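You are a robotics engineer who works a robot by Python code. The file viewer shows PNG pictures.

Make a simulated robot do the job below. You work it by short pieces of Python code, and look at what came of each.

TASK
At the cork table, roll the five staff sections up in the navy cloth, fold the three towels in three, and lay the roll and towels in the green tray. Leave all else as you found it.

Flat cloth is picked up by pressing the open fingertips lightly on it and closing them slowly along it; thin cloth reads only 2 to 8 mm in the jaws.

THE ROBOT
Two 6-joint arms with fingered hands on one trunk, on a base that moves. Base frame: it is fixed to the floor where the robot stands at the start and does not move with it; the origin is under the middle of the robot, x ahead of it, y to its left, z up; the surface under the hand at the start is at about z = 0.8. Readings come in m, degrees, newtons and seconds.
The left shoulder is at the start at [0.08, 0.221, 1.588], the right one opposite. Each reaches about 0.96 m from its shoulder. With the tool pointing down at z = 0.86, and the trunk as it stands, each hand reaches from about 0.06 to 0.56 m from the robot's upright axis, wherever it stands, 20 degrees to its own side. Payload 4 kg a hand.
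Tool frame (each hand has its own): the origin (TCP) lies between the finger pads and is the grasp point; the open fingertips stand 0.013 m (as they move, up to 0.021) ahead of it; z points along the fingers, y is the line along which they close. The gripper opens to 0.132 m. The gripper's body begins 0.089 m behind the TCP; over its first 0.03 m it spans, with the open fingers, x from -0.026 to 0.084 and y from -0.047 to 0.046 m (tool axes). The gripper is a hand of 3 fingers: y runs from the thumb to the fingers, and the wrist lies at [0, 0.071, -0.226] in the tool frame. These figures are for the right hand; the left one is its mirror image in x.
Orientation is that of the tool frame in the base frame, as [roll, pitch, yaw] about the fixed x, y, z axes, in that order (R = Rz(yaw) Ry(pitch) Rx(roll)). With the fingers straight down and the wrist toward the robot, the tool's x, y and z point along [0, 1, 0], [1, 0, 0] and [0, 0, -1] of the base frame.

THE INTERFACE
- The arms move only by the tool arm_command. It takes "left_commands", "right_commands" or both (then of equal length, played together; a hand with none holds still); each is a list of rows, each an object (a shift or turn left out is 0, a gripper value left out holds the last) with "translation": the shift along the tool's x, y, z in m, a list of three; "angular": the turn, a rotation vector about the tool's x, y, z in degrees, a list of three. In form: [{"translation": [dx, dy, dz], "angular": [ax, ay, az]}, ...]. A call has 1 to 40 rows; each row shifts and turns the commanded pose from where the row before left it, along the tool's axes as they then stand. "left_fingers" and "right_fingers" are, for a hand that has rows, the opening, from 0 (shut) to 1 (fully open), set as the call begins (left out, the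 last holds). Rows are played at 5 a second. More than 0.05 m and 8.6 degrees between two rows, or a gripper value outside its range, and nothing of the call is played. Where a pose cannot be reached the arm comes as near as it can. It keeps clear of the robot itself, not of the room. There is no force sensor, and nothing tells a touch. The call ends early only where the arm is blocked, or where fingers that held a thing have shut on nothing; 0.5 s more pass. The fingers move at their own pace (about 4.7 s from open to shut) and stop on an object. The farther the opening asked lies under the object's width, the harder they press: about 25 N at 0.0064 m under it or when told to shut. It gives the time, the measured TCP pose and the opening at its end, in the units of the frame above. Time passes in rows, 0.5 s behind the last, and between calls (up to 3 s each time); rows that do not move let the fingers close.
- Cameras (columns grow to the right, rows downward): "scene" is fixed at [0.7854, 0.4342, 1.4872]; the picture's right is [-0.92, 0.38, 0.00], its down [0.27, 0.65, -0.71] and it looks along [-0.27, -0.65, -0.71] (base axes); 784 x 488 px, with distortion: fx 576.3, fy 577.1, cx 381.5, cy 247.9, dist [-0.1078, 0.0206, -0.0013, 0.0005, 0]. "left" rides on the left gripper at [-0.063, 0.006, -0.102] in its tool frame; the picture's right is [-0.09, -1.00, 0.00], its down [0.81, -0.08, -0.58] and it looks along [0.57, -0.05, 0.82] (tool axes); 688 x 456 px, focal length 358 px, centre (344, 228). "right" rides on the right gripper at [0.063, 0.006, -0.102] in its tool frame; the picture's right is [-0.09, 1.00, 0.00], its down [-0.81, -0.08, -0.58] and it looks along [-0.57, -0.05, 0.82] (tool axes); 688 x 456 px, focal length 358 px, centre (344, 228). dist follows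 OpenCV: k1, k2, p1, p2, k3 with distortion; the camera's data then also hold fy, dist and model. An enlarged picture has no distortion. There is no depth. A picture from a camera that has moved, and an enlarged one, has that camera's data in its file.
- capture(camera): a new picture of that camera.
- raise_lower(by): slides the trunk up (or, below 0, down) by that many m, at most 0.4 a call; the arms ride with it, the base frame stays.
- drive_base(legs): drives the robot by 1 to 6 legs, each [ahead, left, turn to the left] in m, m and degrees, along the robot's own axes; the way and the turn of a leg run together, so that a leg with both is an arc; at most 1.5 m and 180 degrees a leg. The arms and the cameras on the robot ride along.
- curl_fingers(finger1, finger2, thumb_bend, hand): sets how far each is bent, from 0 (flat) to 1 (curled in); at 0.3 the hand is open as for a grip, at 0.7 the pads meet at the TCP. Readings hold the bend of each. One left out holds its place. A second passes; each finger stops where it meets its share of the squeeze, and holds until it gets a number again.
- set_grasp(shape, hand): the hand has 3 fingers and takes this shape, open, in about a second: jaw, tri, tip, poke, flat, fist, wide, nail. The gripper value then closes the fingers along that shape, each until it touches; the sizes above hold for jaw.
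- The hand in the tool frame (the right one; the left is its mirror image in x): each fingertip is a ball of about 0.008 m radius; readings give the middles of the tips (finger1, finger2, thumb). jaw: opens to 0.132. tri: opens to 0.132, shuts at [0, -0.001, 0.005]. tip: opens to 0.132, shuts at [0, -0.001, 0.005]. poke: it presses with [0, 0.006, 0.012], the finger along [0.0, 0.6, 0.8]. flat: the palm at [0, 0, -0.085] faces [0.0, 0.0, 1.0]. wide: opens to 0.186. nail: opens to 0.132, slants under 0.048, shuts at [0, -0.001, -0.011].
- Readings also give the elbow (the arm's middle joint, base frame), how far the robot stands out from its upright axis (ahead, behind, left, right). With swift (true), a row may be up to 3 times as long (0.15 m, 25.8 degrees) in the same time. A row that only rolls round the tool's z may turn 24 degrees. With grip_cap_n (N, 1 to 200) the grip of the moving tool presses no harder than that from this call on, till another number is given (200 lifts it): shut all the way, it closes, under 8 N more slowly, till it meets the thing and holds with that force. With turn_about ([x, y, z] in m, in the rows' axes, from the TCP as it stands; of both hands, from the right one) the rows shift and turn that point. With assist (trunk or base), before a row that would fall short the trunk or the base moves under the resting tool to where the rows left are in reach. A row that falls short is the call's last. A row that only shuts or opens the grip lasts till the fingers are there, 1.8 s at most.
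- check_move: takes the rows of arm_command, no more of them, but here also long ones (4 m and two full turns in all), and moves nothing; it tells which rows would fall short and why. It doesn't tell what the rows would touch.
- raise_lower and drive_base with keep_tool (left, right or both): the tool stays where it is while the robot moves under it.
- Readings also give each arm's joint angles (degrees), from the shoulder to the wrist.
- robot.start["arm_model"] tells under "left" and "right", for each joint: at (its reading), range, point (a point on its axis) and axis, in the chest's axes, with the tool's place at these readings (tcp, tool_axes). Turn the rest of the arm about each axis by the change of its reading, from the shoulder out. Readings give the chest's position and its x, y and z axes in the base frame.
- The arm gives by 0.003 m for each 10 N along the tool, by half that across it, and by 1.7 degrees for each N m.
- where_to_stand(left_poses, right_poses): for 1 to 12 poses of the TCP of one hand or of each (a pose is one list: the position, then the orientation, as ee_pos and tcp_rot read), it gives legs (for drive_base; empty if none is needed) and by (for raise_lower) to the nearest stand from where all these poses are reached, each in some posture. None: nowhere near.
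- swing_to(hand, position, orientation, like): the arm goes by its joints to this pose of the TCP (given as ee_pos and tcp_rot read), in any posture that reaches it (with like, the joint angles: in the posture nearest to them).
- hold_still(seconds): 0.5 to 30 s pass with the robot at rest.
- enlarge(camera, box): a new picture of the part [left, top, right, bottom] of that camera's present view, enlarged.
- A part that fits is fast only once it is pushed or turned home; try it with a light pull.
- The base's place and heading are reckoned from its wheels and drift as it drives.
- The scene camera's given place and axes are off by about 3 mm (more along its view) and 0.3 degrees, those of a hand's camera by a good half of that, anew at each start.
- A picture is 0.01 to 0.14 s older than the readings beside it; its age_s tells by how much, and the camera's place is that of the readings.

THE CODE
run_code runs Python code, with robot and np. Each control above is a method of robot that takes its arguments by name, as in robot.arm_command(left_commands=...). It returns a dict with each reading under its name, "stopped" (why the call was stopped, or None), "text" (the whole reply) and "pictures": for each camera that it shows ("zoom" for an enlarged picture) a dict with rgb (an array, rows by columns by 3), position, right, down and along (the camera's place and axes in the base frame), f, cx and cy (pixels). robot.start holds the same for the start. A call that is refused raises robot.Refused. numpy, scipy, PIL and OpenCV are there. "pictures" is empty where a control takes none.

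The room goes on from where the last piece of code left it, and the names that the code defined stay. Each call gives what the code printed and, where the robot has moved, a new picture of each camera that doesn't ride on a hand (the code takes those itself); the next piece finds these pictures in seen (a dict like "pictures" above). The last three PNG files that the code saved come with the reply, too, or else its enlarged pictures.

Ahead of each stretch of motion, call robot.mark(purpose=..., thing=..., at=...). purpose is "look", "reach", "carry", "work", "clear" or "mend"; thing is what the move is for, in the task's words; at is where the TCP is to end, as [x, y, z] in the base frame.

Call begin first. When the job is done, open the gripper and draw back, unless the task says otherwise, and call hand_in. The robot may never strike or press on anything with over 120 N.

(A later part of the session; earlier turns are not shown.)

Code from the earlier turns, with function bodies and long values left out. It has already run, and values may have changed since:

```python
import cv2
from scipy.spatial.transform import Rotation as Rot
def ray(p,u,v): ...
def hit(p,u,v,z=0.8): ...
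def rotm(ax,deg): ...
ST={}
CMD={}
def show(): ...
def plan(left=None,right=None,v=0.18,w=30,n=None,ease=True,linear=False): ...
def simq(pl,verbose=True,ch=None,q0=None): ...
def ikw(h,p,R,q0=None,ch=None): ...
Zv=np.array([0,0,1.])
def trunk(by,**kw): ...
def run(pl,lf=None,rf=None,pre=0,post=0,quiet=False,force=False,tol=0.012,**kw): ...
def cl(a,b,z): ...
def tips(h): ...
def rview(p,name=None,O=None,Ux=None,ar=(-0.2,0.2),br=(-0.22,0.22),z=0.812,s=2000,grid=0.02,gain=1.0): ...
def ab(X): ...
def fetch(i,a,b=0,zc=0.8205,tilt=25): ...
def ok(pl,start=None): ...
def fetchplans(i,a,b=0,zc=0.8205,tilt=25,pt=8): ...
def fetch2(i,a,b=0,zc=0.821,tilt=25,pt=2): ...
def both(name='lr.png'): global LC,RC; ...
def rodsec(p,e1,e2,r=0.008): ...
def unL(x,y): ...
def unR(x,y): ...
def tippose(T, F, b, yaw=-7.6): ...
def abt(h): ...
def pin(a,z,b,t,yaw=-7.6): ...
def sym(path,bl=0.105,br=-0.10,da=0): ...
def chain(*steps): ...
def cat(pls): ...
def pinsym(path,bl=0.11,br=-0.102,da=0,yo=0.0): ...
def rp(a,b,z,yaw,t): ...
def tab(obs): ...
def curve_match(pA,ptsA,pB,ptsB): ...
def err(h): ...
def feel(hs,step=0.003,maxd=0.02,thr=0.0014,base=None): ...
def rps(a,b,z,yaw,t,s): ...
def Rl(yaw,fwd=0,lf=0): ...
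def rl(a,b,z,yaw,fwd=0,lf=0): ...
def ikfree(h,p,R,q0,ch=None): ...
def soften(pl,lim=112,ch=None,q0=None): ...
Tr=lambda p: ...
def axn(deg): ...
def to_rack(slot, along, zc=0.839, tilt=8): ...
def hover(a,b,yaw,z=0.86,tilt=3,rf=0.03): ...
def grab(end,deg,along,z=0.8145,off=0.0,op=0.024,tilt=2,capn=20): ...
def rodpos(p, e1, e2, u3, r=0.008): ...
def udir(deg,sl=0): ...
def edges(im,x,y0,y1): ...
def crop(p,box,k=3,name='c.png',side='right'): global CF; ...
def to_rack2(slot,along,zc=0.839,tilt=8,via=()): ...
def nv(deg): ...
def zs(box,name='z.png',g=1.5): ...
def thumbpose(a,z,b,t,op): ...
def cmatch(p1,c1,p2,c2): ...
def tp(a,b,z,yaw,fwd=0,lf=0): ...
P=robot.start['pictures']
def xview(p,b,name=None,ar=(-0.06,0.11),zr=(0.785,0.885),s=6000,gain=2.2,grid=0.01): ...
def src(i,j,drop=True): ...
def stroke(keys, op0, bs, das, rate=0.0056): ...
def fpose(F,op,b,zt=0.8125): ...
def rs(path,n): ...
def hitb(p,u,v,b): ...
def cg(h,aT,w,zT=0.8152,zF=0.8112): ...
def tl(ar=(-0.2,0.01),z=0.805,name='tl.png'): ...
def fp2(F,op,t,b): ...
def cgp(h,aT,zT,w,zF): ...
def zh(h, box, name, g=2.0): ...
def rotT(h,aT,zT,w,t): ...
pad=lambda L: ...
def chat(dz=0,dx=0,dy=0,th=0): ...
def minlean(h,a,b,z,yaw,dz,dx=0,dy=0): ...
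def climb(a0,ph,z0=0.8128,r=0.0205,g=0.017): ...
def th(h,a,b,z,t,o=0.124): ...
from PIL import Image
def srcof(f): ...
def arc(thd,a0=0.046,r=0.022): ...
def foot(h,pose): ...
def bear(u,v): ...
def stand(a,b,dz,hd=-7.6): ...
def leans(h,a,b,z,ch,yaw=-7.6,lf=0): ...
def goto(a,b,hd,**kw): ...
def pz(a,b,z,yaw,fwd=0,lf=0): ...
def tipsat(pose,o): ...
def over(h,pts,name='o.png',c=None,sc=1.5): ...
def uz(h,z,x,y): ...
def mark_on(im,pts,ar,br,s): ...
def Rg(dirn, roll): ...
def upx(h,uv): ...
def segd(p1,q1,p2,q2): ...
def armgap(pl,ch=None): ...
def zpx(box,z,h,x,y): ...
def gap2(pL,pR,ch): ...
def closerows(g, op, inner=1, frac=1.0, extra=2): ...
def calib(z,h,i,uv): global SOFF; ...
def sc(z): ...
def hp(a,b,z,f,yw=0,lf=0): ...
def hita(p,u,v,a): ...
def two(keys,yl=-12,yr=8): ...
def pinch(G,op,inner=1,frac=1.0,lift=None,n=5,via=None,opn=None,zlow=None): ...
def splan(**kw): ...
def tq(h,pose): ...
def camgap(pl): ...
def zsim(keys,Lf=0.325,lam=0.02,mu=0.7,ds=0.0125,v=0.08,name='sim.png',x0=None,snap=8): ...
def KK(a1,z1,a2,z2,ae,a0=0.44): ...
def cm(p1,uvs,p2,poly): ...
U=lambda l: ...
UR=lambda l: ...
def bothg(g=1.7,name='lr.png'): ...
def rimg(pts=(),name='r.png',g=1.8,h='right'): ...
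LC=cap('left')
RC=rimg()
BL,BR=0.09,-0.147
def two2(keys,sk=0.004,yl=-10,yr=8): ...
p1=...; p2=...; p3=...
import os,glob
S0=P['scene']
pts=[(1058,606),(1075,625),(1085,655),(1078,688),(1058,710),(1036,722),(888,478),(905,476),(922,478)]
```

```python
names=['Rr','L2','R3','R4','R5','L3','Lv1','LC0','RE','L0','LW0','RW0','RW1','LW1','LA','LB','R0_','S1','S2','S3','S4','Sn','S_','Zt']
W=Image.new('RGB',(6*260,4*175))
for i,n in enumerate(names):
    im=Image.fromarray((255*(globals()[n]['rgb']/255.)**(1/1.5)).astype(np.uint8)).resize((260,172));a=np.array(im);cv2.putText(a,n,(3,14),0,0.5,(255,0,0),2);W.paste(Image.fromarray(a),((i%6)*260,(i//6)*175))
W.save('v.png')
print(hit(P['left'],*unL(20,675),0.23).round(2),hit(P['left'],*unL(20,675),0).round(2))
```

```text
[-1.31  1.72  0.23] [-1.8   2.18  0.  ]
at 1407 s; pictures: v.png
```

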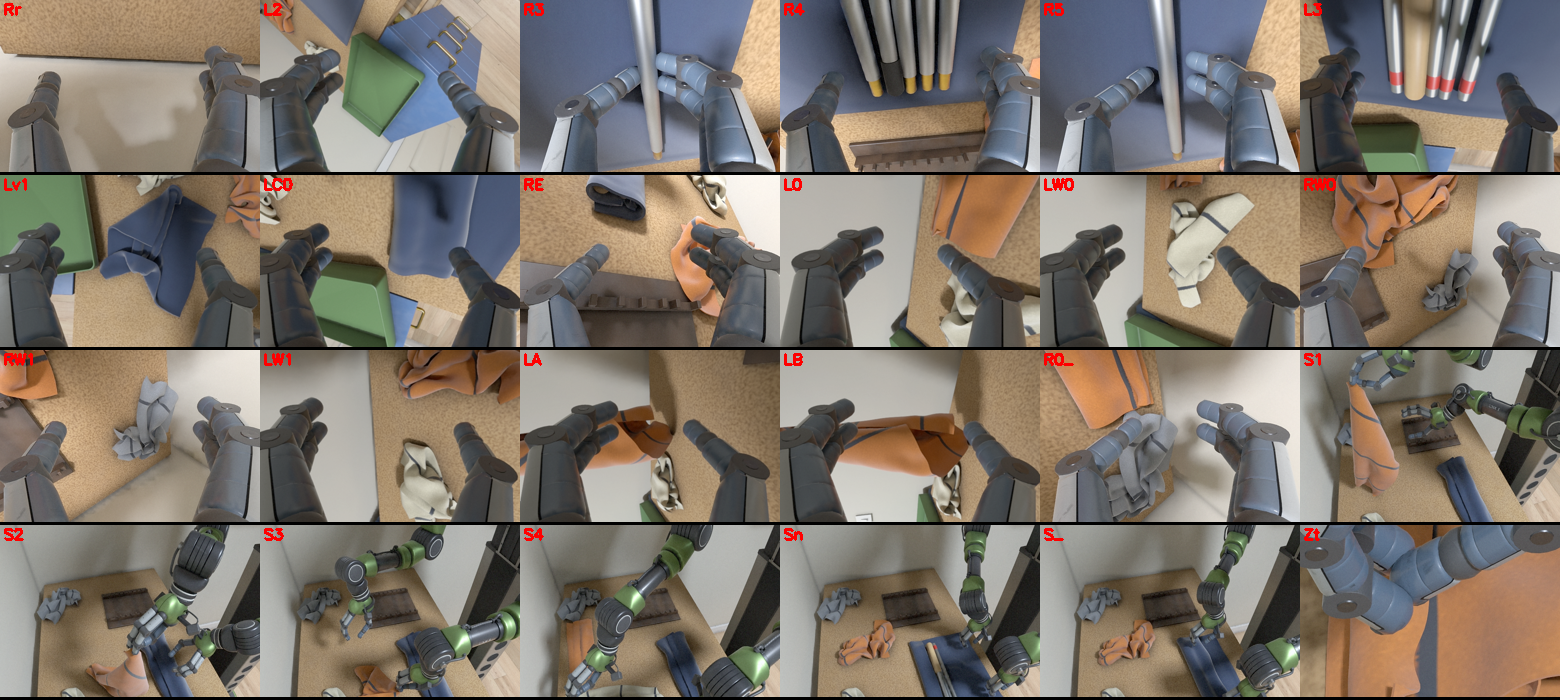

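```python
for cz in(1.50,1.46,1.43,1.40):
    ch=stand(-0.215,-0.205,cz-1.558)
    print(cz,[(leans('left',a,-0.088,z,ch),leans('right',a,-0.335,z,ch)) for a,z in((0.355,0.813),(0.355,0.85),(0.32,0.97))])
# tray frame
TO=np.array([0.584,0.379,0]);TU=np.array([0.456,0.031,0]);TU/=np.linalg.norm(TU);TV=np.array([-TU[1],TU[0],0])
def tw(u,v,z): return TO+u*TU+v*TV+z*Zv
def uvz(X): return np.array([(X-TO)@TU,(X-TO)@TV,X[2]])
def th(u,v,z,lean,yw=0,side=0):
    yaw=np.degrees(np.arctan2(TV[1],TV[0]))+yw
    R=rotm([0,0,1],yaw+7.6)@Rl(-7.6,lean,side);return (tw(u,v,z)-R[:,2]*0.005,R)
def tleans(h,u,v,z,ch,yw=0,side=0):
    o=[]
    for f in range(-8,84,4):
        q,e=ikw(h,*th(u,v,z,f,yw,side),None,ch)
        if e<0.002 and abs(q[5])<113.5 and 8<q[3]<143:o.append(f)
    return (o[0],o[-1]) if o else None
print(ab(TO).round(3))
for ba,bb,hd,cz in((-0.28,-0.13,52,1.43),(-0.28,-0.13,52,1.33),(-0.28,-0.13,52,1.25),(-0.30,-0.12,62,1.33),(-0.25,-0.13,38,1.30)):
    ch=stand(ba,bb,cz-1.558,hd);print(ba,bb,hd,cz,[(tleans('left',0.06,v,z,ch,-15),tleans('right',0.30,v,z,ch,-15)) for v,z in((0.24,0.95),(0.15,0.835))])
```

```text
1.5 [((8, 88), (4, 88)), ((0, 88), (0, 88)), ((36, 88), (36, 88))]
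1.46 [((0, 88), (0, 88)), ((20, 88), (-8, 88)), ((40, 88), (40, 88))]
1.43 [((16, 88), (16, 88)), ((24, 88), (24, 88)), ((48, 88), (48, 88))]
1.4 [((24, 88), (24, 88)), ((32, 88), (32, 88)), ((52, 88), (52, 88))]
[0.055 0.229 0.   ]
-0.28 -0.13 52 1.43 [((12, 80), (52, 80)), ((16, 80), (52, 76))]
-0.28 -0.13 52 1.33 [((44, 80), (40, 80)), ((0, 80), (32, 80))]
-0.28 -0.13 52 1.25 [((60, 80), (36, 80)), ((40, 80), (24, 80))]
-0.3 -0.12 62 1.33 [((20, 80), (28, 80)), ((16, 80), (20, 80))]
-0.25 -0.13 38 1.3 [((60, 80), (52, 80)), ((40, 80), (40, 80))]
at 1407 s; pictures: none, as the robot has not moved
```

```python
robot.mark(purpose='reach',thing='orange towel',at=cl(0.35,-0.09,0.85).round(3).tolist())
goto(-0.217,-0.205,-7.6)
pl=splan(left=[hp(0.335,-0.09,0.885,16,0)],right=[hp(0.34,-0.335,0.885,16,0)],v=0.16)
simq(pl);print(ok(pl),armgap(pl))
run(pl,0.046,0.046,quiet=True)
trunk(-0.025)
bothg(1.3)
```

```text
leg [ 0.132 -0.091  0.   ]
t 1409.4 stopped None base [0.2615, -0.0206, -7.4] chest z 1.5013
  left [0.738 0.134 0.935] [141.8, -0.2, 72.9] w 0.0409 q [0.8, -13.8, 0.0, 114.8, -0.5, -102.8, -10.6] err [0. 0. 0.]
  right [ 0.725 -0.119  0.934] [142.1, -0.1, 86.7] w 0.0407 q [-29.1, -3.9, 0.0, 105.4, 1.0, -103.4, 25.3] err [0. 0. 0.]
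took 2.3 [-0.212 -0.209  0.   ]
left n 7 maxerr 0.0000@2 qmin [ -13.  -12.    0.   78.   -1. -112.   -9.] qmax [  -1.   14.    0.  113.    6. -104.   14.] maxstep 7.0 end elbow/wrist [[0.49, 0.15, 1.15], [0.81, 0.03, 1.13]]
right n 7 maxerr 0.0001@6 qmin [ -27.   -3.    0.   78.    2. -112.   12.] qmax [ -10.   14.    0.  104.    5. -104.   24.] maxstep 6.0 end elbow/wrist [[0.44, -0.24, 1.15], [0.78, -0.22, 1.13]]
OK 0.247
t 1412.6 stopped None base [0.2615, -0.0206, -7.4] chest z 1.476
  left [0.819 0.025 0.865] [160.0, 1.0, 82.8] w 0.0465 q [-12.7, 13.2, 0.0, 80.3, 5.7, -112.6, 14.0] err [0. 0. 0.]
  right [ 0.791 -0.218  0.864] [160.0, -0.8, 82.1] w 0.0462 q [-10.8, 13.3, 0.0, 79.9, 4.9, -112.6, 12.3] err [0. 0. 0.]
at 1413 s; pictures: scene, lr.png
```

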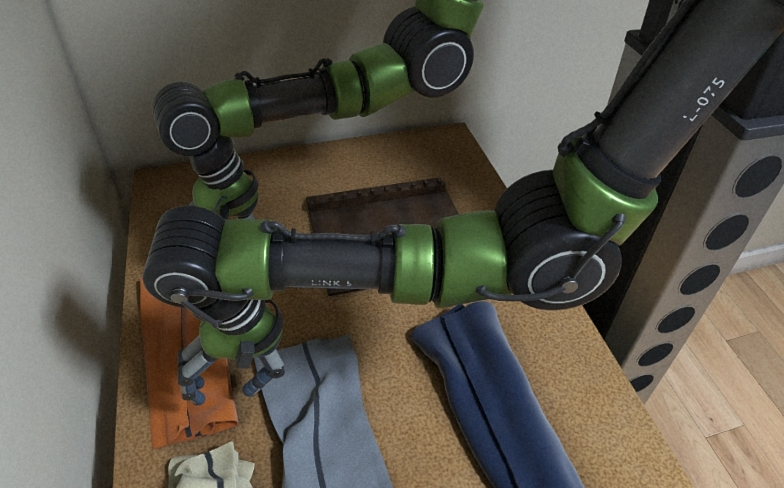

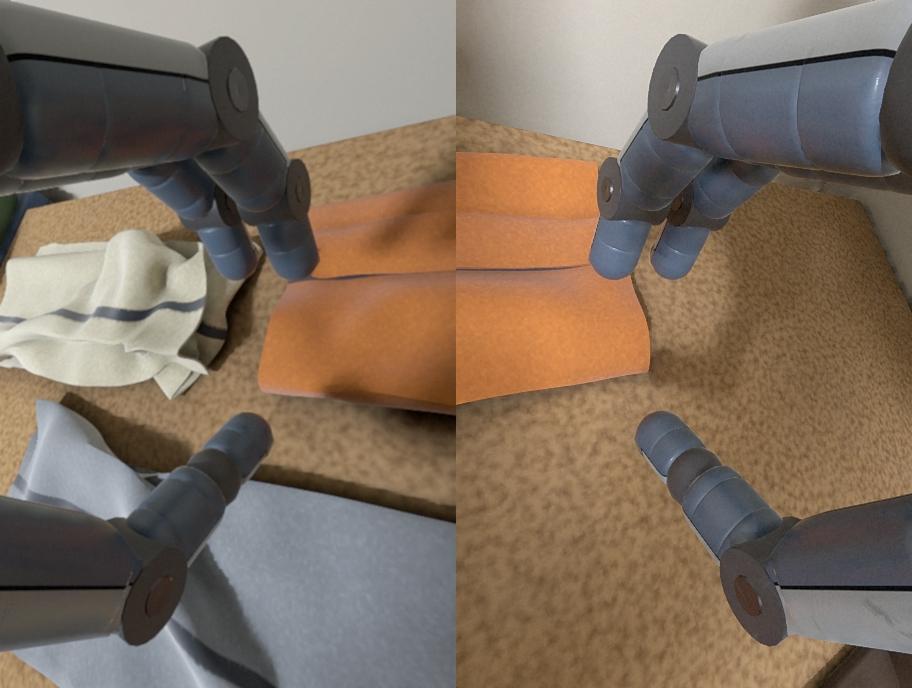

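```python
for n_,xy,z in[('L corner',(261,388),0.81),('L fold',(350,402),0.81),('L fold2',(455,412),0.81),('L cuff',(340,277),0.812),('L cuff2',(455,271),0.812),('grey far',(330,497),0.808)]: print(n_,ab(hit(LC,*unL(*xy),z)).round(3))
for n_,xy,z in[('R corner',(648,371),0.808),('R fold',(550,385),0.808),('R fold2',(457,402),0.808),('R cuff',(585,266),0.812),('R cuff2',(457,270),0.812),('R side',(633,280),0.812),('R far',(590,160),0.805),('cuff fold',(590,216),0.812)]: print(n_,ab(hit(RC,*unR(*xy),z)).round(3))
ZL=zh('left',(0,180,330,440),'zl.png',1.3)
Z=zs([130,380,270,470],'z.png',1.4)
```

```text
L corner [ 0.329 -0.07   0.81 ]
L fold [ 0.33  -0.113  0.81 ]
L fold2 [ 0.334 -0.15   0.81 ]
L cuff [ 0.388 -0.097  0.812]
L cuff2 [ 0.391 -0.144  0.812]
grey far [ 0.291 -0.112  0.808]
R corner [ 0.342 -0.358  0.808]
R fold [ 0.343 -0.311  0.808]
R fold2 [ 0.342 -0.277  0.808]
R cuff [ 0.398 -0.337  0.812]
R cuff2 [ 0.395 -0.283  0.812]
R side [ 0.39  -0.361  0.812]
R far [ 0.473 -0.358  0.805]
cuff fold [ 0.428 -0.346  0.812]
at 1413 s; pictures: zl.png, z.png
```

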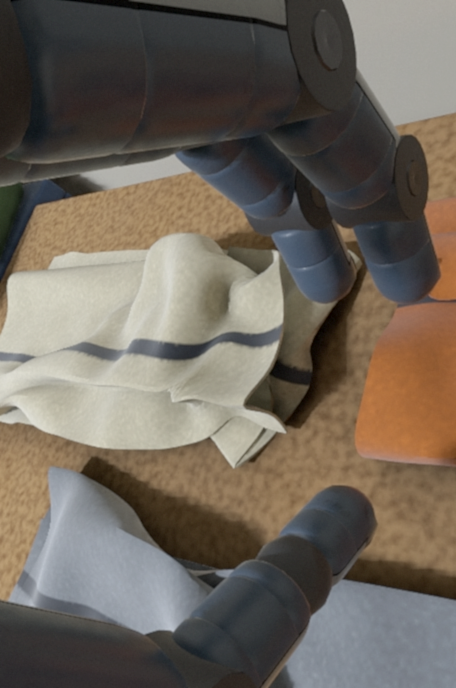

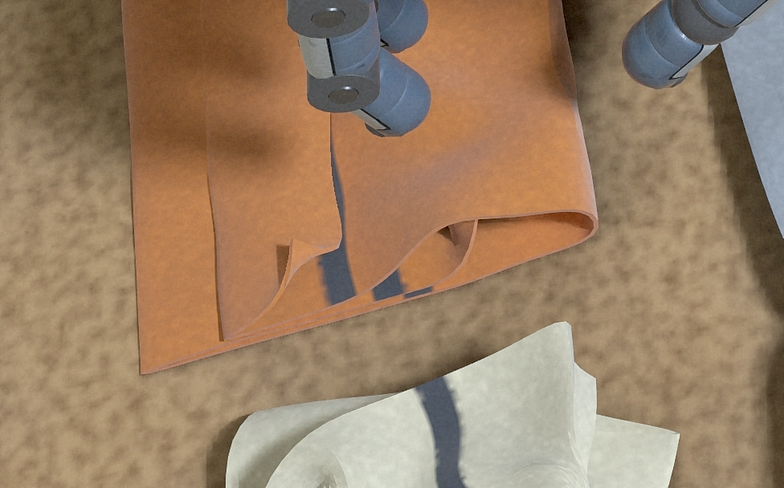

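```python
op=0.046
G=dict(left=hp(0.3515,-0.097,0.8105,4,0),right=hp(0.3605,-0.332,0.8105,4,0))
pl=soften(plan(left=[hp(0.347,-0.096,0.835,10,0),G['left']],right=[hp(0.356,-0.333,0.835,10,0),G['right']],n=7),lim=113.8)
simq(pl);print(ok(pl),[np.round(Rot.from_matrix(pl[h][-1][1].T@G[h][1]).magnitude()*57.3,1) for h in G])
robot.mark(purpose='reach',thing='orange towel',at=G['left'][0].round(3).tolist())
run(pl,quiet=True)
for h in G: print(h,abt(h),err(h).round(4))
bothg(1.3)
```

```text
left n 7 maxerr 0.0002@0 qmin [ -13.   15.    0.   39.    6. -114.   12.] qmax [ -12.   34.    0.   78.    7. -108.   14.] maxstep 9.0 end elbow/wrist [[0.59, 0.11, 1.18], [0.89, 0.01, 1.05]]
right n 7 maxerr 0.0002@0 qmin [ -10.   15.    0.   37.    5. -113.   10.] qmax [ -10.   35.    0.   78.    6. -107.   12.] maxstep 9.0 end elbow/wrist [[0.55, -0.24, 1.19], [0.87, -0.22, 1.05]]
OK [np.float64(0.0), np.float64(0.0)]
left [[0.3827, -0.1086, 0.8131], [0.3827, -0.085, 0.813], [0.3207, -0.0972, 0.8094]] [ 0.001 -0.     0.001]
right [[0.3925, -0.3196, 0.8132], [0.3929, -0.3437, 0.8138], [0.3296, -0.3322, 0.8098]] [ 0.001 -0.     0.001]
at 1414 s; pictures: scene, lr.png
```

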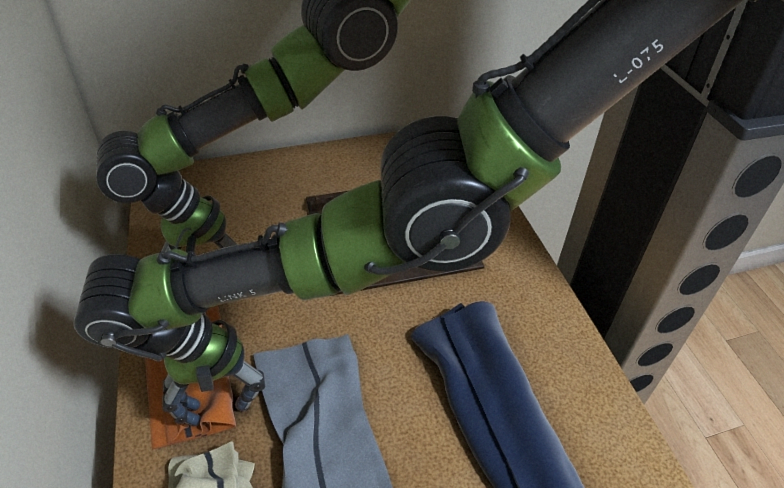

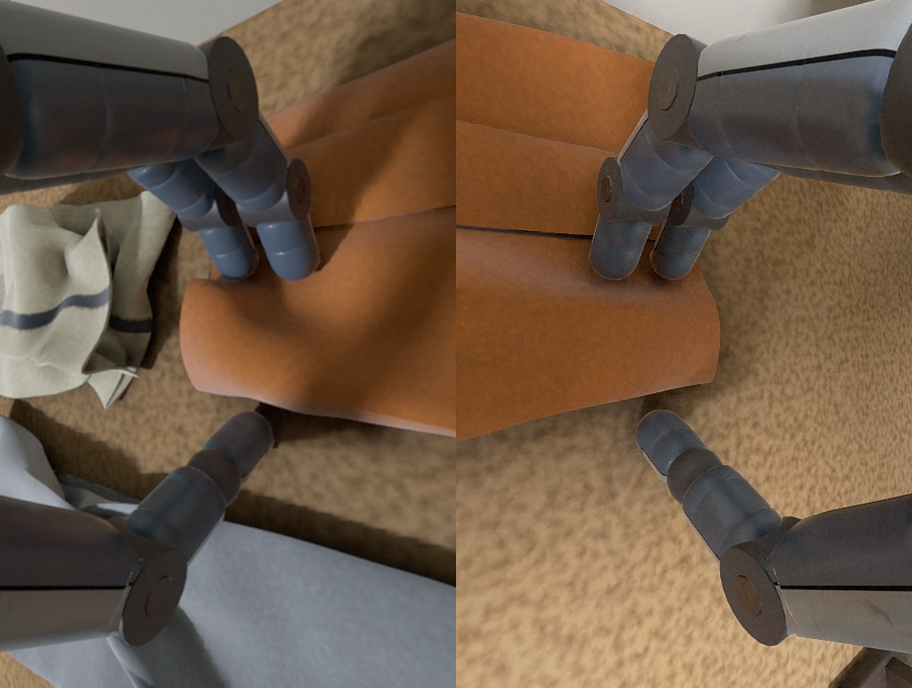

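```python
run({h:closerows(CMD[h],op,1,0.6) for h in G},0,0,quiet=True,grip_cap_n=22)
for h in G: print(h,abt(h),err(h).round(4),ST[h+'_fingertips'],ST[h+'_width'])
bothg(1.3)
Z=zs([130,380,270,470],'z.png',1.4)
```

```text
left [[0.3716, -0.1093, 0.8125], [0.3776, -0.0859, 0.8122], [0.3575, -0.0986, 0.8125]] [ 0.003 -0.001  0.001] [[-0.0113, 0.0037, 0.0045], [0.0121, 0.0097, 0.0052], [-0.0006, -0.0104, 0.0035]] 0.0013
right [[0.3782, -0.3194, 0.8116], [0.3794, -0.3449, 0.8118], [0.3607, -0.3325, 0.8123]] [ 0.002 -0.001  0.001] [[0.0131, 0.0019, 0.0052], [-0.0124, 0.0031, 0.0051], [0.0, -0.0155, 0.0033]] 0.004
at 1417 s; pictures: scene, lr.png, z.png
```

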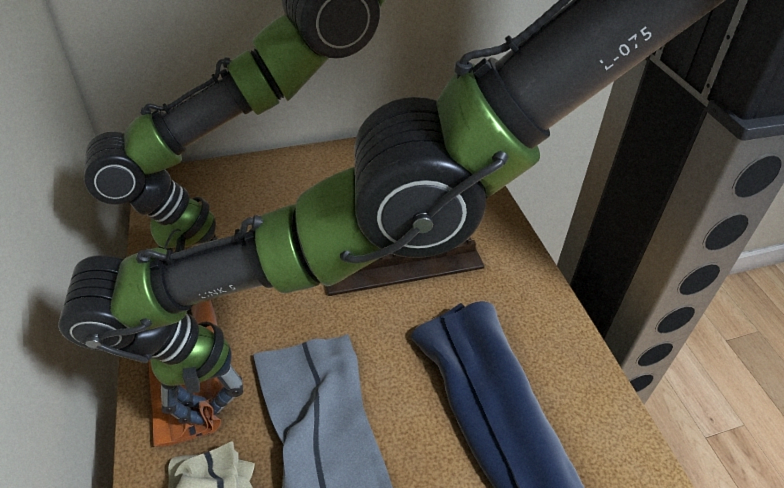

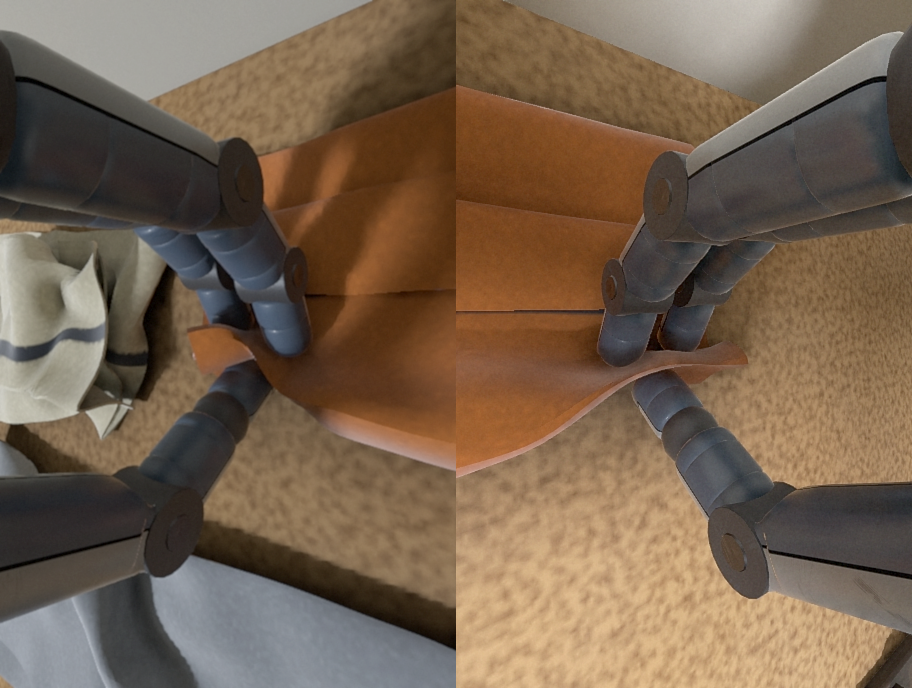

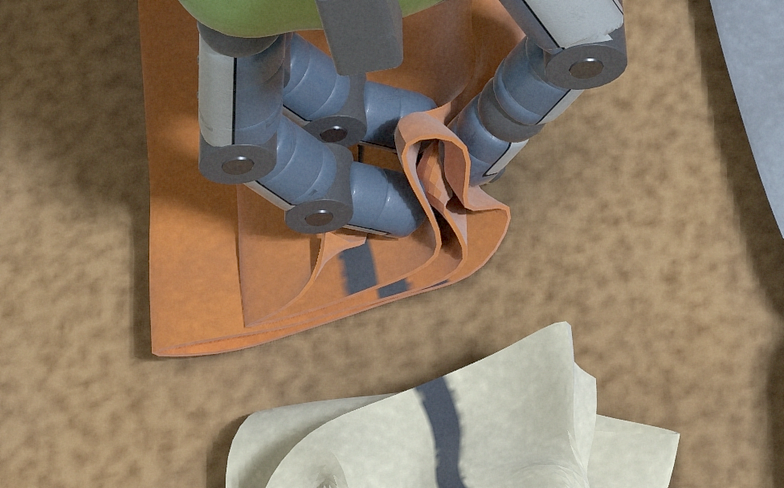

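```python
pl=splan(left=[hp(0.375,-0.094,0.86,20,0),hp(0.37,-0.094,0.96,44,0)],right=[hp(0.382,-0.334,0.86,20,0),hp(0.372,-0.334,0.96,44,0)],v=0.12)
print(ok(pl))
robot.mark(purpose='carry',thing='orange towel',at=pl['left'][-1][0].round(3).tolist())
run(pl)
for h in G: print(h,ST[h+'_fingertips'],ST[h+'_width'])
bothg(1.3)
Z=zs([90,220,290,470],'z.png',1.4)
```

```text
OK
t 1419.7 stopped None base [0.2615, -0.0206, -7.4] chest z 1.476
  left [0.852 0.017 0.964] [136.2, -0.1, 82.3] w 0.0015 q [-15.6, 5.3, 0.0, 102.8, -1.2, -104.3, 14.9] err [ 1.2 -0.6  0. ]
  right [ 0.822 -0.221  0.963] [136.0, -0.2, 82.5] w 0.0034 q [-12.9, 4.6, 0.0, 103.6, -0.7, -104.0, 12.8] err [ 1.2 -0.6 -0.2]
left [[-0.0118, 0.0057, 0.0054], [0.0118, 0.0073, 0.0048], [0.0003, -0.0096, 0.0032]] 0.0015
right [[0.013, 0.0033, 0.0063], [-0.0124, 0.0031, 0.0051], [-0.0005, -0.0152, 0.0026]] 0.0034
at 1421 s; pictures: scene, lr.png, z.png
```

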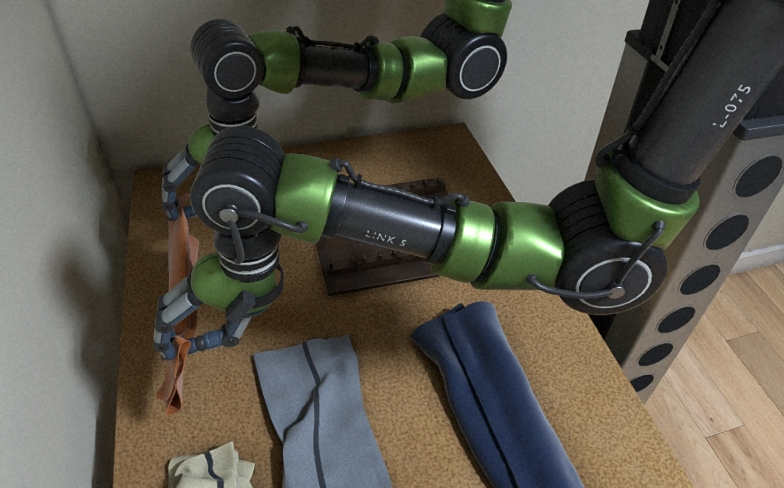

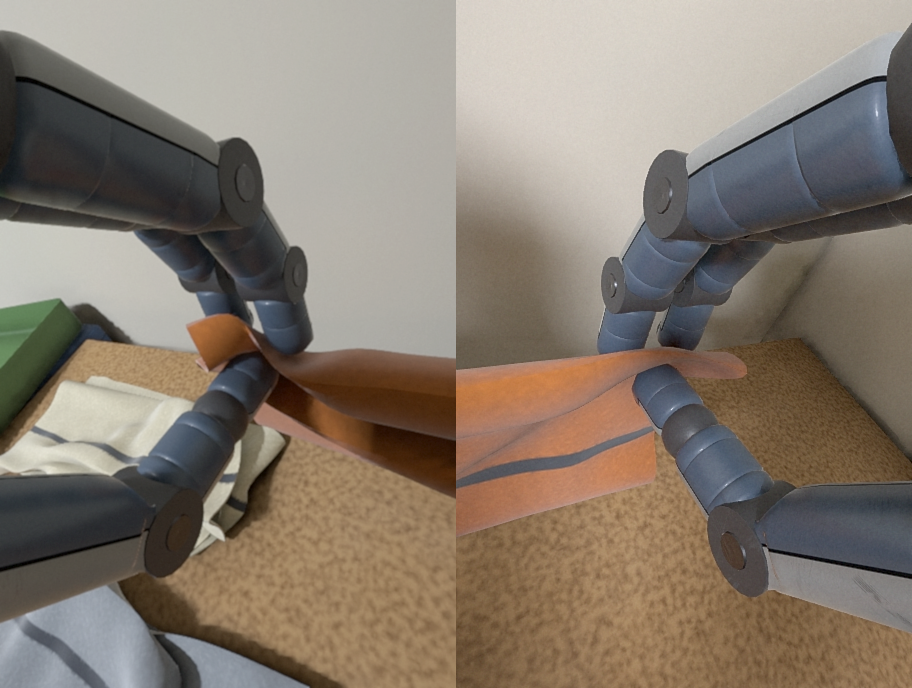

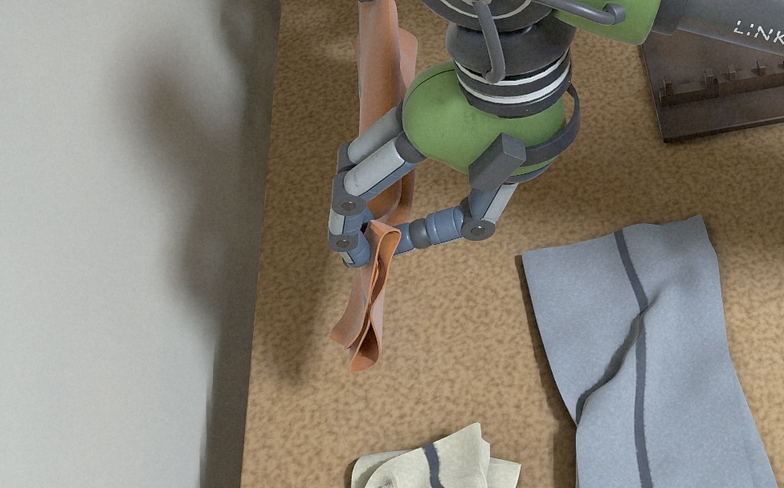

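```python
Z=zs([140,325,220,420],'z.png',1.4)
for n_,xy in[('bottom',(655,481)),('stripe',(652,431)),('bottom2',(457,533))]: print(n_,hita(RC,*unR(*xy),0.378).round(3))
print(abt('left'),abt('right'))
```

```text
bottom [ 0.378 -0.393  0.804]
stripe [ 0.378 -0.362  0.883]
bottom2 [ 0.378 -0.273  0.832]
[[0.3756, -0.1062, 0.9636], [0.3764, -0.0826, 0.9652], [0.3631, -0.0941, 0.9546]] [[0.3765, -0.3214, 0.9612], [0.3756, -0.3468, 0.9618], [0.3607, -0.3349, 0.951]]
at 1421 s; pictures: z.png
```

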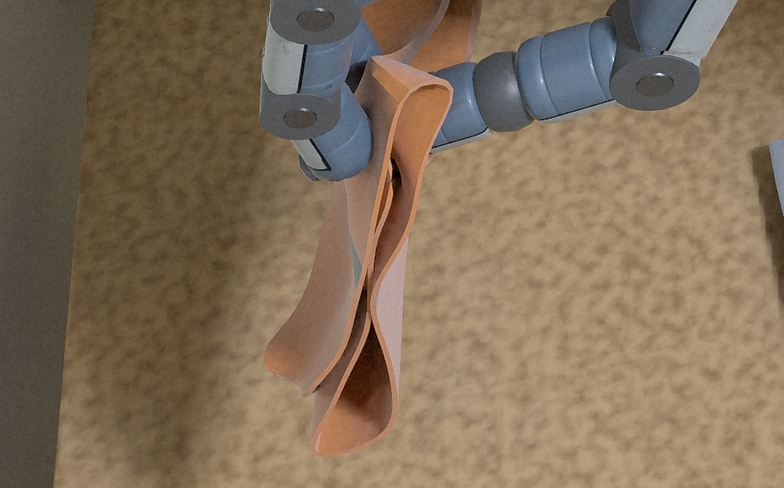

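```python
Zs=sc(Z);print([hitb(Zs,*uv,-0.066).round(3).tolist() for uv in[(320,452),(305,393),(435,87)]])
def pillar_gap(ba,bb,hd):
    t=np.radians(hd+7.6);return -0.2-(ba+max(-0.07*np.cos(t)+0.12*np.sin(t),-0.07*np.cos(t)))
for ba,bb,hd in((-0.29,-0.125,52),(-0.31,-0.115,62),(-0.33,-0.11,72),(-0.34,-0.105,80)):
  for cz in(1.476,1.42,1.37):
    ch=stand(ba,bb,cz-1.558,hd)
    print(ba,bb,hd,cz,'pillar',round(pillar_gap(ba,bb,hd),3),'leg',round(np.hypot(ba+0.187,bb-0.25),3),[(tleans('left',0.07,v,z,ch,-8),tleans('right',0.31,v,z,ch,-8)) for v,z in((0.245,0.94),(0.15,0.83))])
```

```text
[[0.406, -0.066, 0.887], [0.403, -0.066, 0.912], [0.351, -0.066, 1.01]]
-0.29 -0.125 52 1.476 pillar 0.022 leg 0.389 [((24, 80), None), (None, None)]
-0.29 -0.125 52 1.42 pillar 0.022 leg 0.389 [((16, 80), (68, 76)), ((20, 68), None)]
-0.29 -0.125 52 1.37 pillar 0.022 leg 0.389 [((12, 80), (52, 80)), ((8, 80), (44, 80))]
-0.31 -0.115 62 1.476 pillar 0.022 leg 0.385 [(None, None), (None, None)]
-0.31 -0.115 62 1.42 pillar 0.022 leg 0.385 [((44, 72), (44, 80)), (None, (44, 76))]
-0.31 -0.115 62 1.37 pillar 0.022 leg 0.385 [((32, 80), (40, 80)), ((40, 52), (32, 80))]
-0.33 -0.11 72 1.476 pillar 0.025 leg 0.387 [(None, (48, 80)), (None, None)]
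-0.33 -0.11 72 1.42 pillar 0.025 leg 0.387 [(None, (36, 80)), (None, (32, 80))]
-0.33 -0.11 72 1.37 pillar 0.025 leg 0.387 [(None, (32, 80)), (None, (24, 80))]
-0.34 -0.105 80 1.476 pillar 0.023 leg 0.387 [(None, (40, 80)), (None, None)]
-0.34 -0.105 80 1.42 pillar 0.023 leg 0.387 [(None, (28, 80)), (None, (28, 80))]
-0.34 -0.105 80 1.37 pillar 0.023 leg 0.387 [(None, (24, 80)), (None, (16, 80))]
at 1421 s; pictures: none, as the robot has not moved
```

```python
show()
for ba,bb,hd in((-0.30,-0.12,55),(-0.31,-0.115,60)):
  for cz in(1.38,1.34):
    ch=stand(ba,bb,cz-1.558,hd)
    print(ba,bb,hd,cz,'pillar',round(pillar_gap(ba,bb,hd),3),[(tleans('left',0.07,v,z,ch,-10,-10),tleans('right',0.31,v,z,ch,-8,0)) for v,z in((0.245,0.94),(0.2,0.88),(0.15,0.83),(0.08,0.9))])
```

```text
t 1419.7 stopped None base [0.2615, -0.0206, -7.4] chest z 1.476
  left [0.852 0.017 0.964] [136.2, -0.1, 82.3] w 0.0015 q [-15.6, 5.3, 0.0, 102.8, -1.2, -104.3, 14.9] err [ 1.2 -0.6  0. ]
  right [ 0.822 -0.221  0.963] [136.0, -0.2, 82.5] w 0.0034 q [-12.9, 4.6, 0.0, 103.6, -0.7, -104.0, 12.8] err [ 1.2 -0.6 -0.2]
-0.3 -0.12 55 1.38 pillar 0.026 [((8, 80), (48, 80)), ((8, 80), (44, 80)), ((8, 80), (40, 80)), ((-8, 80), (16, 80))]
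-0.3 -0.12 55 1.34 pillar 0.026 [((4, 80), (44, 80)), ((4, 80), (40, 80)), ((0, 80), (32, 80)), ((-8, 80), (12, 80))]
-0.31 -0.115 60 1.38 pillar 0.026 [((16, 80), (44, 80)), ((16, 80), (40, 80)), ((16, 80), (36, 80)), ((-4, 80), (8, 80))]
-0.31 -0.115 60 1.34 pillar 0.026 [((12, 80), (40, 80)), ((12, 80), (32, 80)), ((8, 80), (28, 80)), ((-8, 80), (4, 80))]
at 1421 s; pictures: none, as the robot has not moved
```

```python
pl=splan(left=[hp(0.37,-0.13,1.095,58,-6)],right=[hp(0.385,-0.369,1.095,58,0)],v=0.15)
print(ok(pl),armgap(pl))
robot.mark(purpose='carry',thing='orange towel',at=tw(0.19,0.24,0.95).round(3).tolist())
run(pl,quiet=True)
goto(-0.31,-0.115,60)
print(ST['stopped'])
trunk(-0.11)
bothg(1.3)
```

```text
OK 0.24
leg [-0.03   0.141 67.4  ]
t 1426.4 stopped None base [0.1799, 0.0876, 58.3] chest z 1.476
  left [0.417 0.623 1.097] [122.2, 0.0, 142.3] w 0.0015 q [-20.5, 5.1, 0.0, 121.2, -4.6, -108.8, 12.1] err [0. 0. 0.]
  right [0.628 0.51  1.097] [121.9, -0.1, 148.5] w 0.0034 q [-9.0, 4.2, 0.0, 122.3, -2.9, -108.5, 7.7] err [0. 0. 0.]
took 3.6 [-0.307 -0.113  0.   ]
None
t 1428.2 stopped None base [0.1799, 0.0876, 58.3] chest z 1.3657
  left [0.417 0.623 0.988] [122.1, 0.1, 142.3] w 0.0015 q [-20.5, 5.3, 0.0, 121.3, -4.6, -108.9, 12.2] err [0. 0. 0.]
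  right [0.628 0.51  0.988] [121.9, -0.1, 148.4] w 0.0034 q [-8.9, 4.3, 0.0, 122.4, -2.9, -108.6, 7.7] err [0. 0. 0.]
at 1428 s; pictures: scene, lr.png
```

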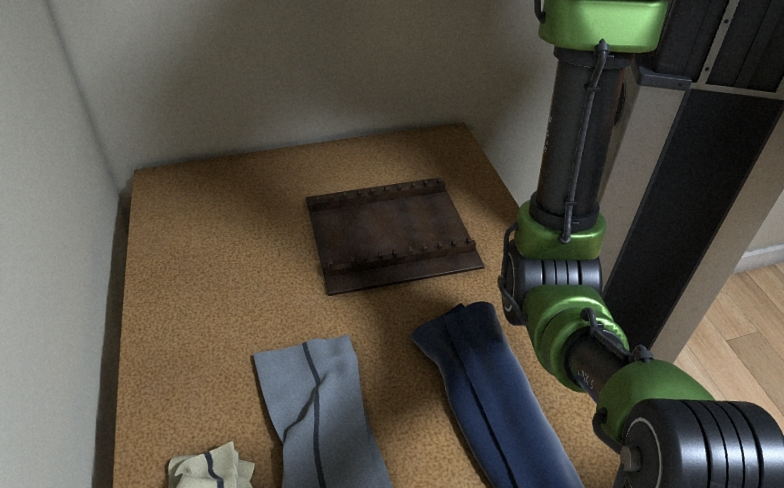

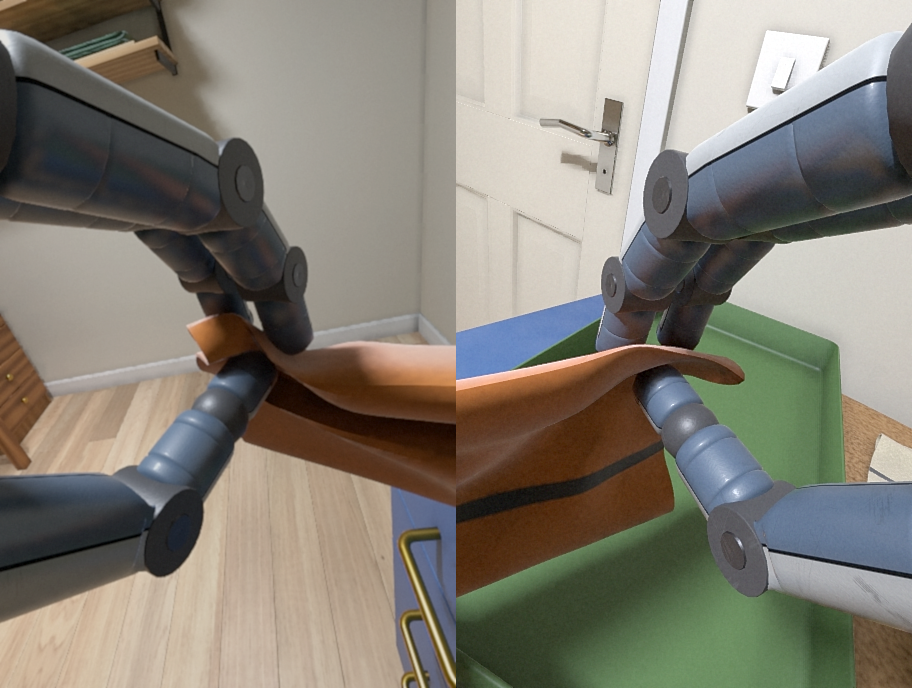

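```python
for n_,xy,z in[('rim FR',(838,345),0.854),('rim FL',(725,303),0.854),('rim R',(845,470),0.854),('rim R2',(853,620),0.854),('rim R3',(856,686),0.854),('rim L',(520,367),0.854),('rim L2',(597,323),0.854),('rim N',(460,650),0.854),('rim N2',(500,686),0.854),('floor FR',(822,372),0.806),('floor FL',(727,328),0.806),('floor R',(812,470),0.806),('floor R2',(785,625),0.806)]: print(n_,uvz(hit(RC,*unR(*xy),z)).round(3))
ZR=zh('right',(690,280,912,520),'zr.png',1.5)
print([uvz(CMD[h][0]).round(3) for h in CMD])
```

```text
rim FR [0.463 0.003 0.854]
rim FL [0.459 0.175 0.854]
rim R [0.205 0.001 0.854]
rim R2 [ 0.09  -0.     0.854]
rim R3 [ 0.061 -0.     0.854]
rim L [0.151 0.274 0.854]
rim L2 [0.263 0.272 0.854]
rim N [-0.004  0.16   0.854]
rim N2 [-0.006  0.139  0.854]
floor FR [0.461 0.006 0.806]
floor FL [0.483 0.163 0.806]
floor R [0.247 0.01  0.806]
floor R2 [0.099 0.019 0.806]
[array([-0.15 ,  0.255,  0.988]), array([0.053, 0.128, 0.988])]
at 1429 s; pictures: zr.png
```

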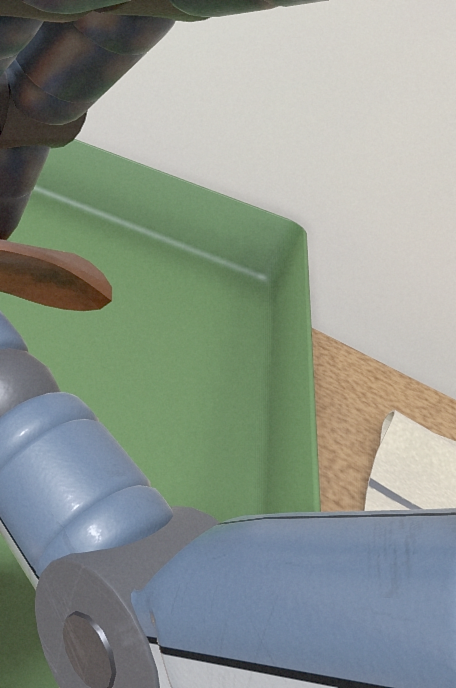

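```python
UL,UR=0.075,0.313
def tray2(keys,yl=-8,yr=-6,sl=-8): return dict(left=[th(UL,v,z,f,yl,sl) for v,z,f in keys],right=[th(UR,v,z,f,yr,0) for v,z,f in keys])
pl=splan(**tray2([(0.195,0.975,54)]),v=0.15)
simq(pl);print(ok(pl),armgap(pl),camgap(pl).min(),np.round([np.linalg.norm(a[0]-b[0]) for a,b in zip(pl['left'],pl['right'])],3))
```

```text
left n 12 maxerr 0.0002@0 qmin [ -42.    6.    0.   70.  -11. -109.   14.] qmax [-21.  38.   0. 120.  -5. -97.  61.] maxstep 7.0 end elbow/wrist [[0.28, 0.34, 1.1], [0.6, 0.44, 1.17]]
right n 12 maxerr 0.0000@9 qmin [  -7.    5.    0.   61.   -2. -108.  -45.] qmax [ 18.  43.   0. 121.  10. -95.   6.] maxstep 9.0 end elbow/wrist [[0.62, 0.23, 1.12], [0.88, 0.45, 1.17]]
OK 0.173 0.119 [0.239 0.236 0.233 0.232 0.23  0.23  0.23  0.231 0.233 0.236 0.238 0.239]
at 1429 s; pictures: scene
```

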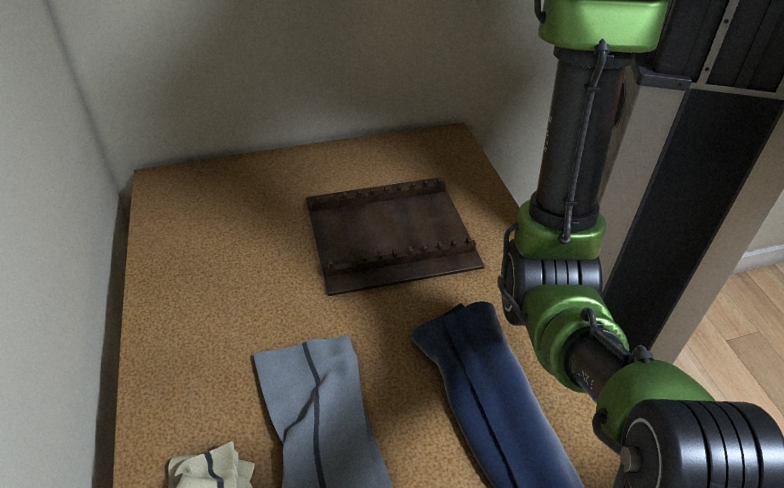

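```python
robot.mark(purpose='carry',thing='orange towel',at=pl['left'][-1][0].round(3).tolist())
run(pl)
bothg(1.3)
pl=splan(**tray2([(0.203,0.92,50),(0.182,0.886,47),(0.157,0.85,44),(0.143,0.826,42)]),v=0.07)
simq(pl);print(ok(pl),armgap(pl))
```

```text
t 1431.8 stopped None base [0.1798, 0.0876, 58.3] chest z 1.366
  left [0.645 0.574 0.977] [125.9, 4.5, 169.4] w 0.0015 q [-42.6, 37.5, 0.0, 71.6, -10.9, -98.4, 61.5] err [ 0.5 -1.2 -1.1]
  right [0.883 0.59  0.977] [126.1, 0.0, 178.2] w 0.0034 q [17.7, 42.3, 0.0, 63.4, 10.2, -95.9, -45.4] err [ 0.5 -0.6 -0.5]
left n 15 maxerr 0.0002@9 qmin [-43.  38.   0.  50. -10. -97.  61.] qmax [-40.  38.   0.  70.   0. -81.  65.] maxstep 2.0 end elbow/wrist [[0.28, 0.34, 1.09], [0.61, 0.43, 1.04]]
right n 15 maxerr 0.0002@0 qmin [ 16.  43.   0.  40.   1. -95. -48.] qmax [ 19.  46.   0.  61.  10. -82. -45.] maxstep 3.0 end elbow/wrist [[0.63, 0.23, 1.12], [0.88, 0.44, 1.04]]
OK 0.172
at 1433 s; pictures: scene, lr.png
```

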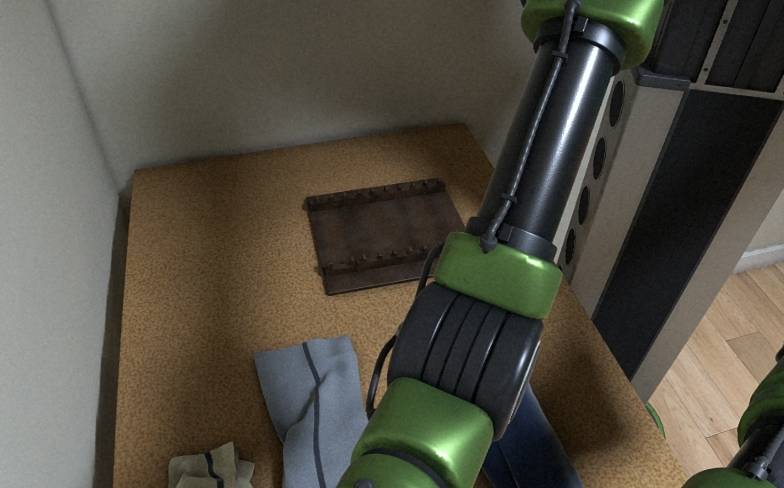

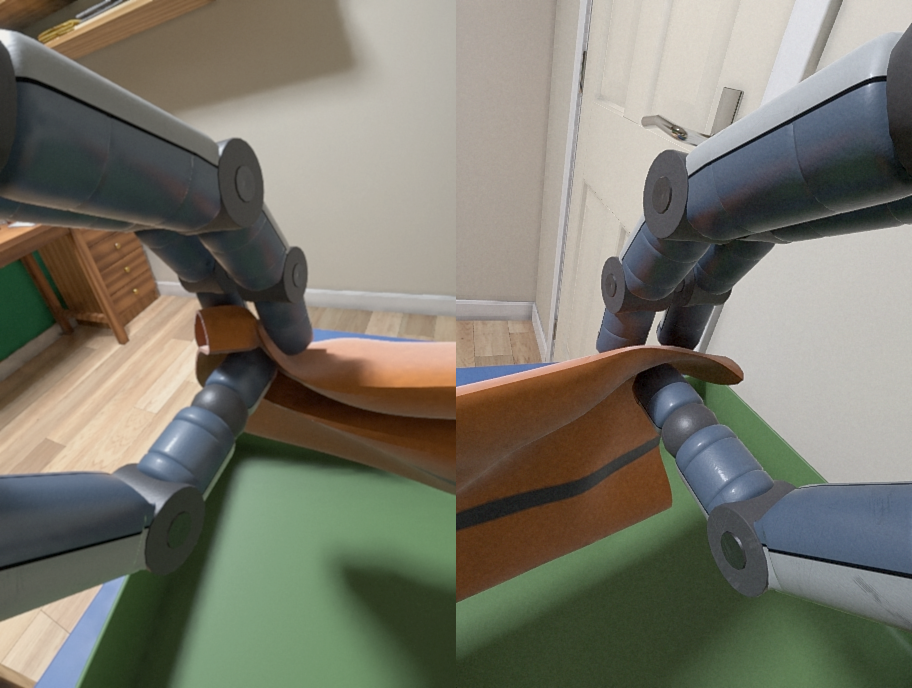

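```python
def hitu(p,x,y,u):
    d=ray(p,x,y);o=uvz(p['position']);return uvz(p['position']+d*(u-o[0])/(d@TU))
def hitlen(p,x,y,G_,L):
    d=ray(p,x,y);ts=np.linspace(0.09,0.4,300);X=p['position']+ts[:,None]*d;e=np.abs(np.linalg.norm(X-G_,axis=1)-L);return uvz(X[np.argmin(e)])
for u in(0.335,0.345): print('R',hitu(RC,*unR(672,507),u).round(3))
for L in(0.095,0.105,0.115): print(L,'R',hitlen(RC,*unR(672,507),tips('right')[2],L).round(3),'L',hitlen(LC,*unL(240,432),tips('left')[2],L).round(3))
print('floor corner NL',uvz(hit(LC,*unL(240,452),0.806)).round(3),'near floor',uvz(hit(LC,*unL(175,686),0.806)).round(3))
```

```text
R [0.335 0.173 0.887]
R [0.345 0.179 0.871]
0.095 R [0.343 0.178 0.874] L [0.044 0.224 0.888]
0.105 R [0.348 0.181 0.865] L [0.041 0.23  0.88 ]
0.115 R [0.354 0.184 0.856] L [0.038 0.236 0.872]
floor corner NL [0.016 0.267 0.806] near floor [0.02  0.122 0.806]
at 1433 s; pictures: none, as the robot has not moved
```

```python
def tray3(kl,kr,yl=-8,yr=-6,sl=-8): return dict(left=[th(UL,v,z,f,yl,sl) for v,z,f in kl],right=[th(UR-0.002,v,z,f,yr,0) for v,z,f in kr])
pl=splan(**tray3([(0.215,0.94,52),(0.212,0.908,50),(0.185,0.885,47),(0.162,0.853,44),(0.15,0.828,42)],
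                 [(0.25,0.942,56),(0.245,0.914,54),(0.20,0.893,49),(0.168,0.858,45),(0.15,0.828,42)]),v=0.07)
s=ok(pl);print(s,armgap(pl),max(np.linalg.norm(a[0]-b[0]) for a,b in zip(pl['left'],pl['right'])))
if s=='OK':
    robot.mark(purpose='carry',thing='orange towel',at=pl['left'][-1][0].round(3).tolist())
    run(pl);bothg(1.3)
```

```text
OK 0.164 0.23932467474139363
t 1438.1 stopped None base [0.1798, 0.0876, 58.3] chest z 1.366
  left [0.648 0.53  0.83 ] [137.7, 6.0, 170.7] w 0.0013 q [-42.9, 37.3, 0.0, 51.4, 0.4, -82.1, 65.1] err [ 0.4 -0.7 -1.7]
  right [0.884 0.546 0.832] [137.9, 0.2, 178.0] w 0.0034 q [17.9, 42.8, 0.0, 42.4, 1.4, -83.4, -47.5] err [ 0.5 -0.2  0.4]
at 1438 s; pictures: scene, lr.png
```

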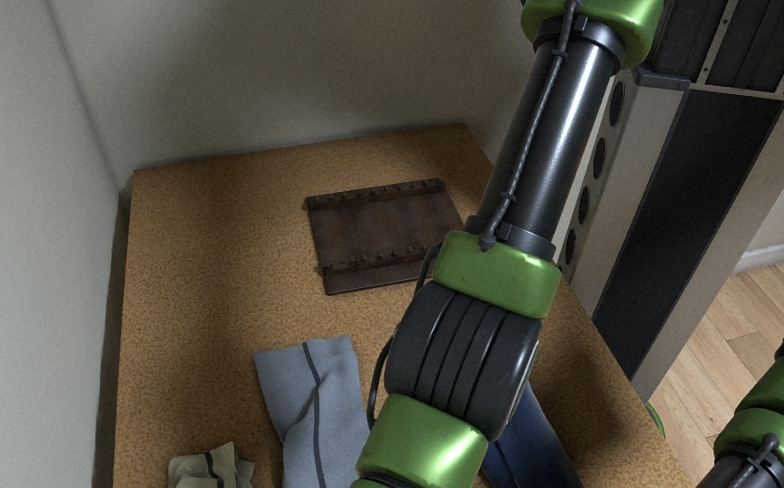

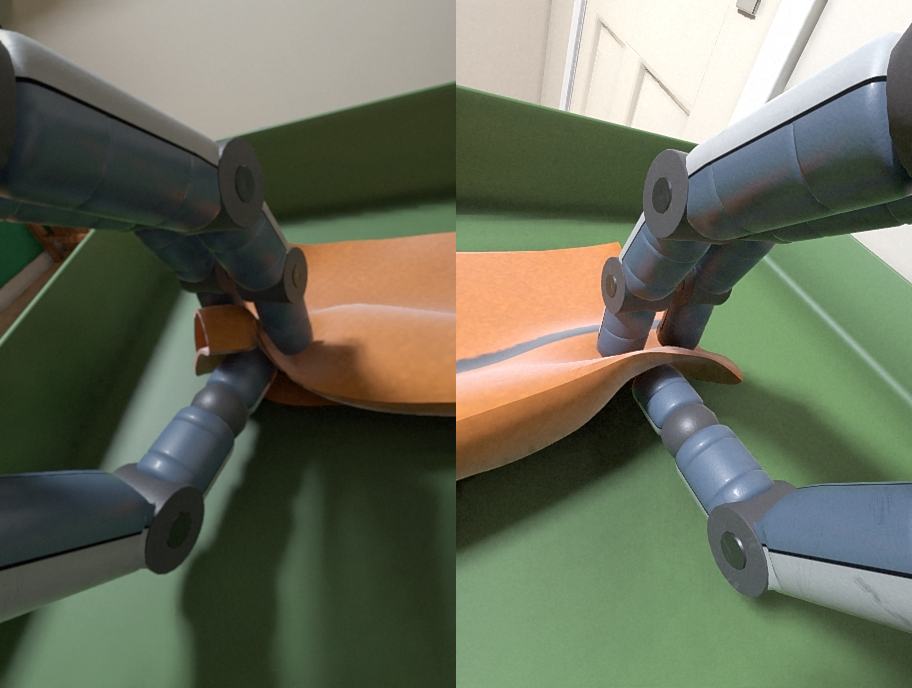

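```python
for xy,z in[((300,244),0.812),((455,233),0.812),((330,219),0.806),((455,203),0.806)]: print('L',uvz(hit(LC,*unL(*xy),z)).round(3))
for xy,z in[((618,243),0.812),((457,253),0.812),((600,222),0.806),((457,214),0.806)]: print('R',uvz(hit(RC,*unR(*xy),z)).round(3))
```

```text
L [0.08  0.229 0.812]
L [0.146 0.224 0.812]
L [0.092 0.259 0.806]
L [0.152 0.258 0.806]
R [0.342 0.23  0.812]
R [0.267 0.222 0.812]
R [0.346 0.259 0.806]
R [0.275 0.26  0.806]
at 1438 s; pictures: none, as the robot has not moved
```

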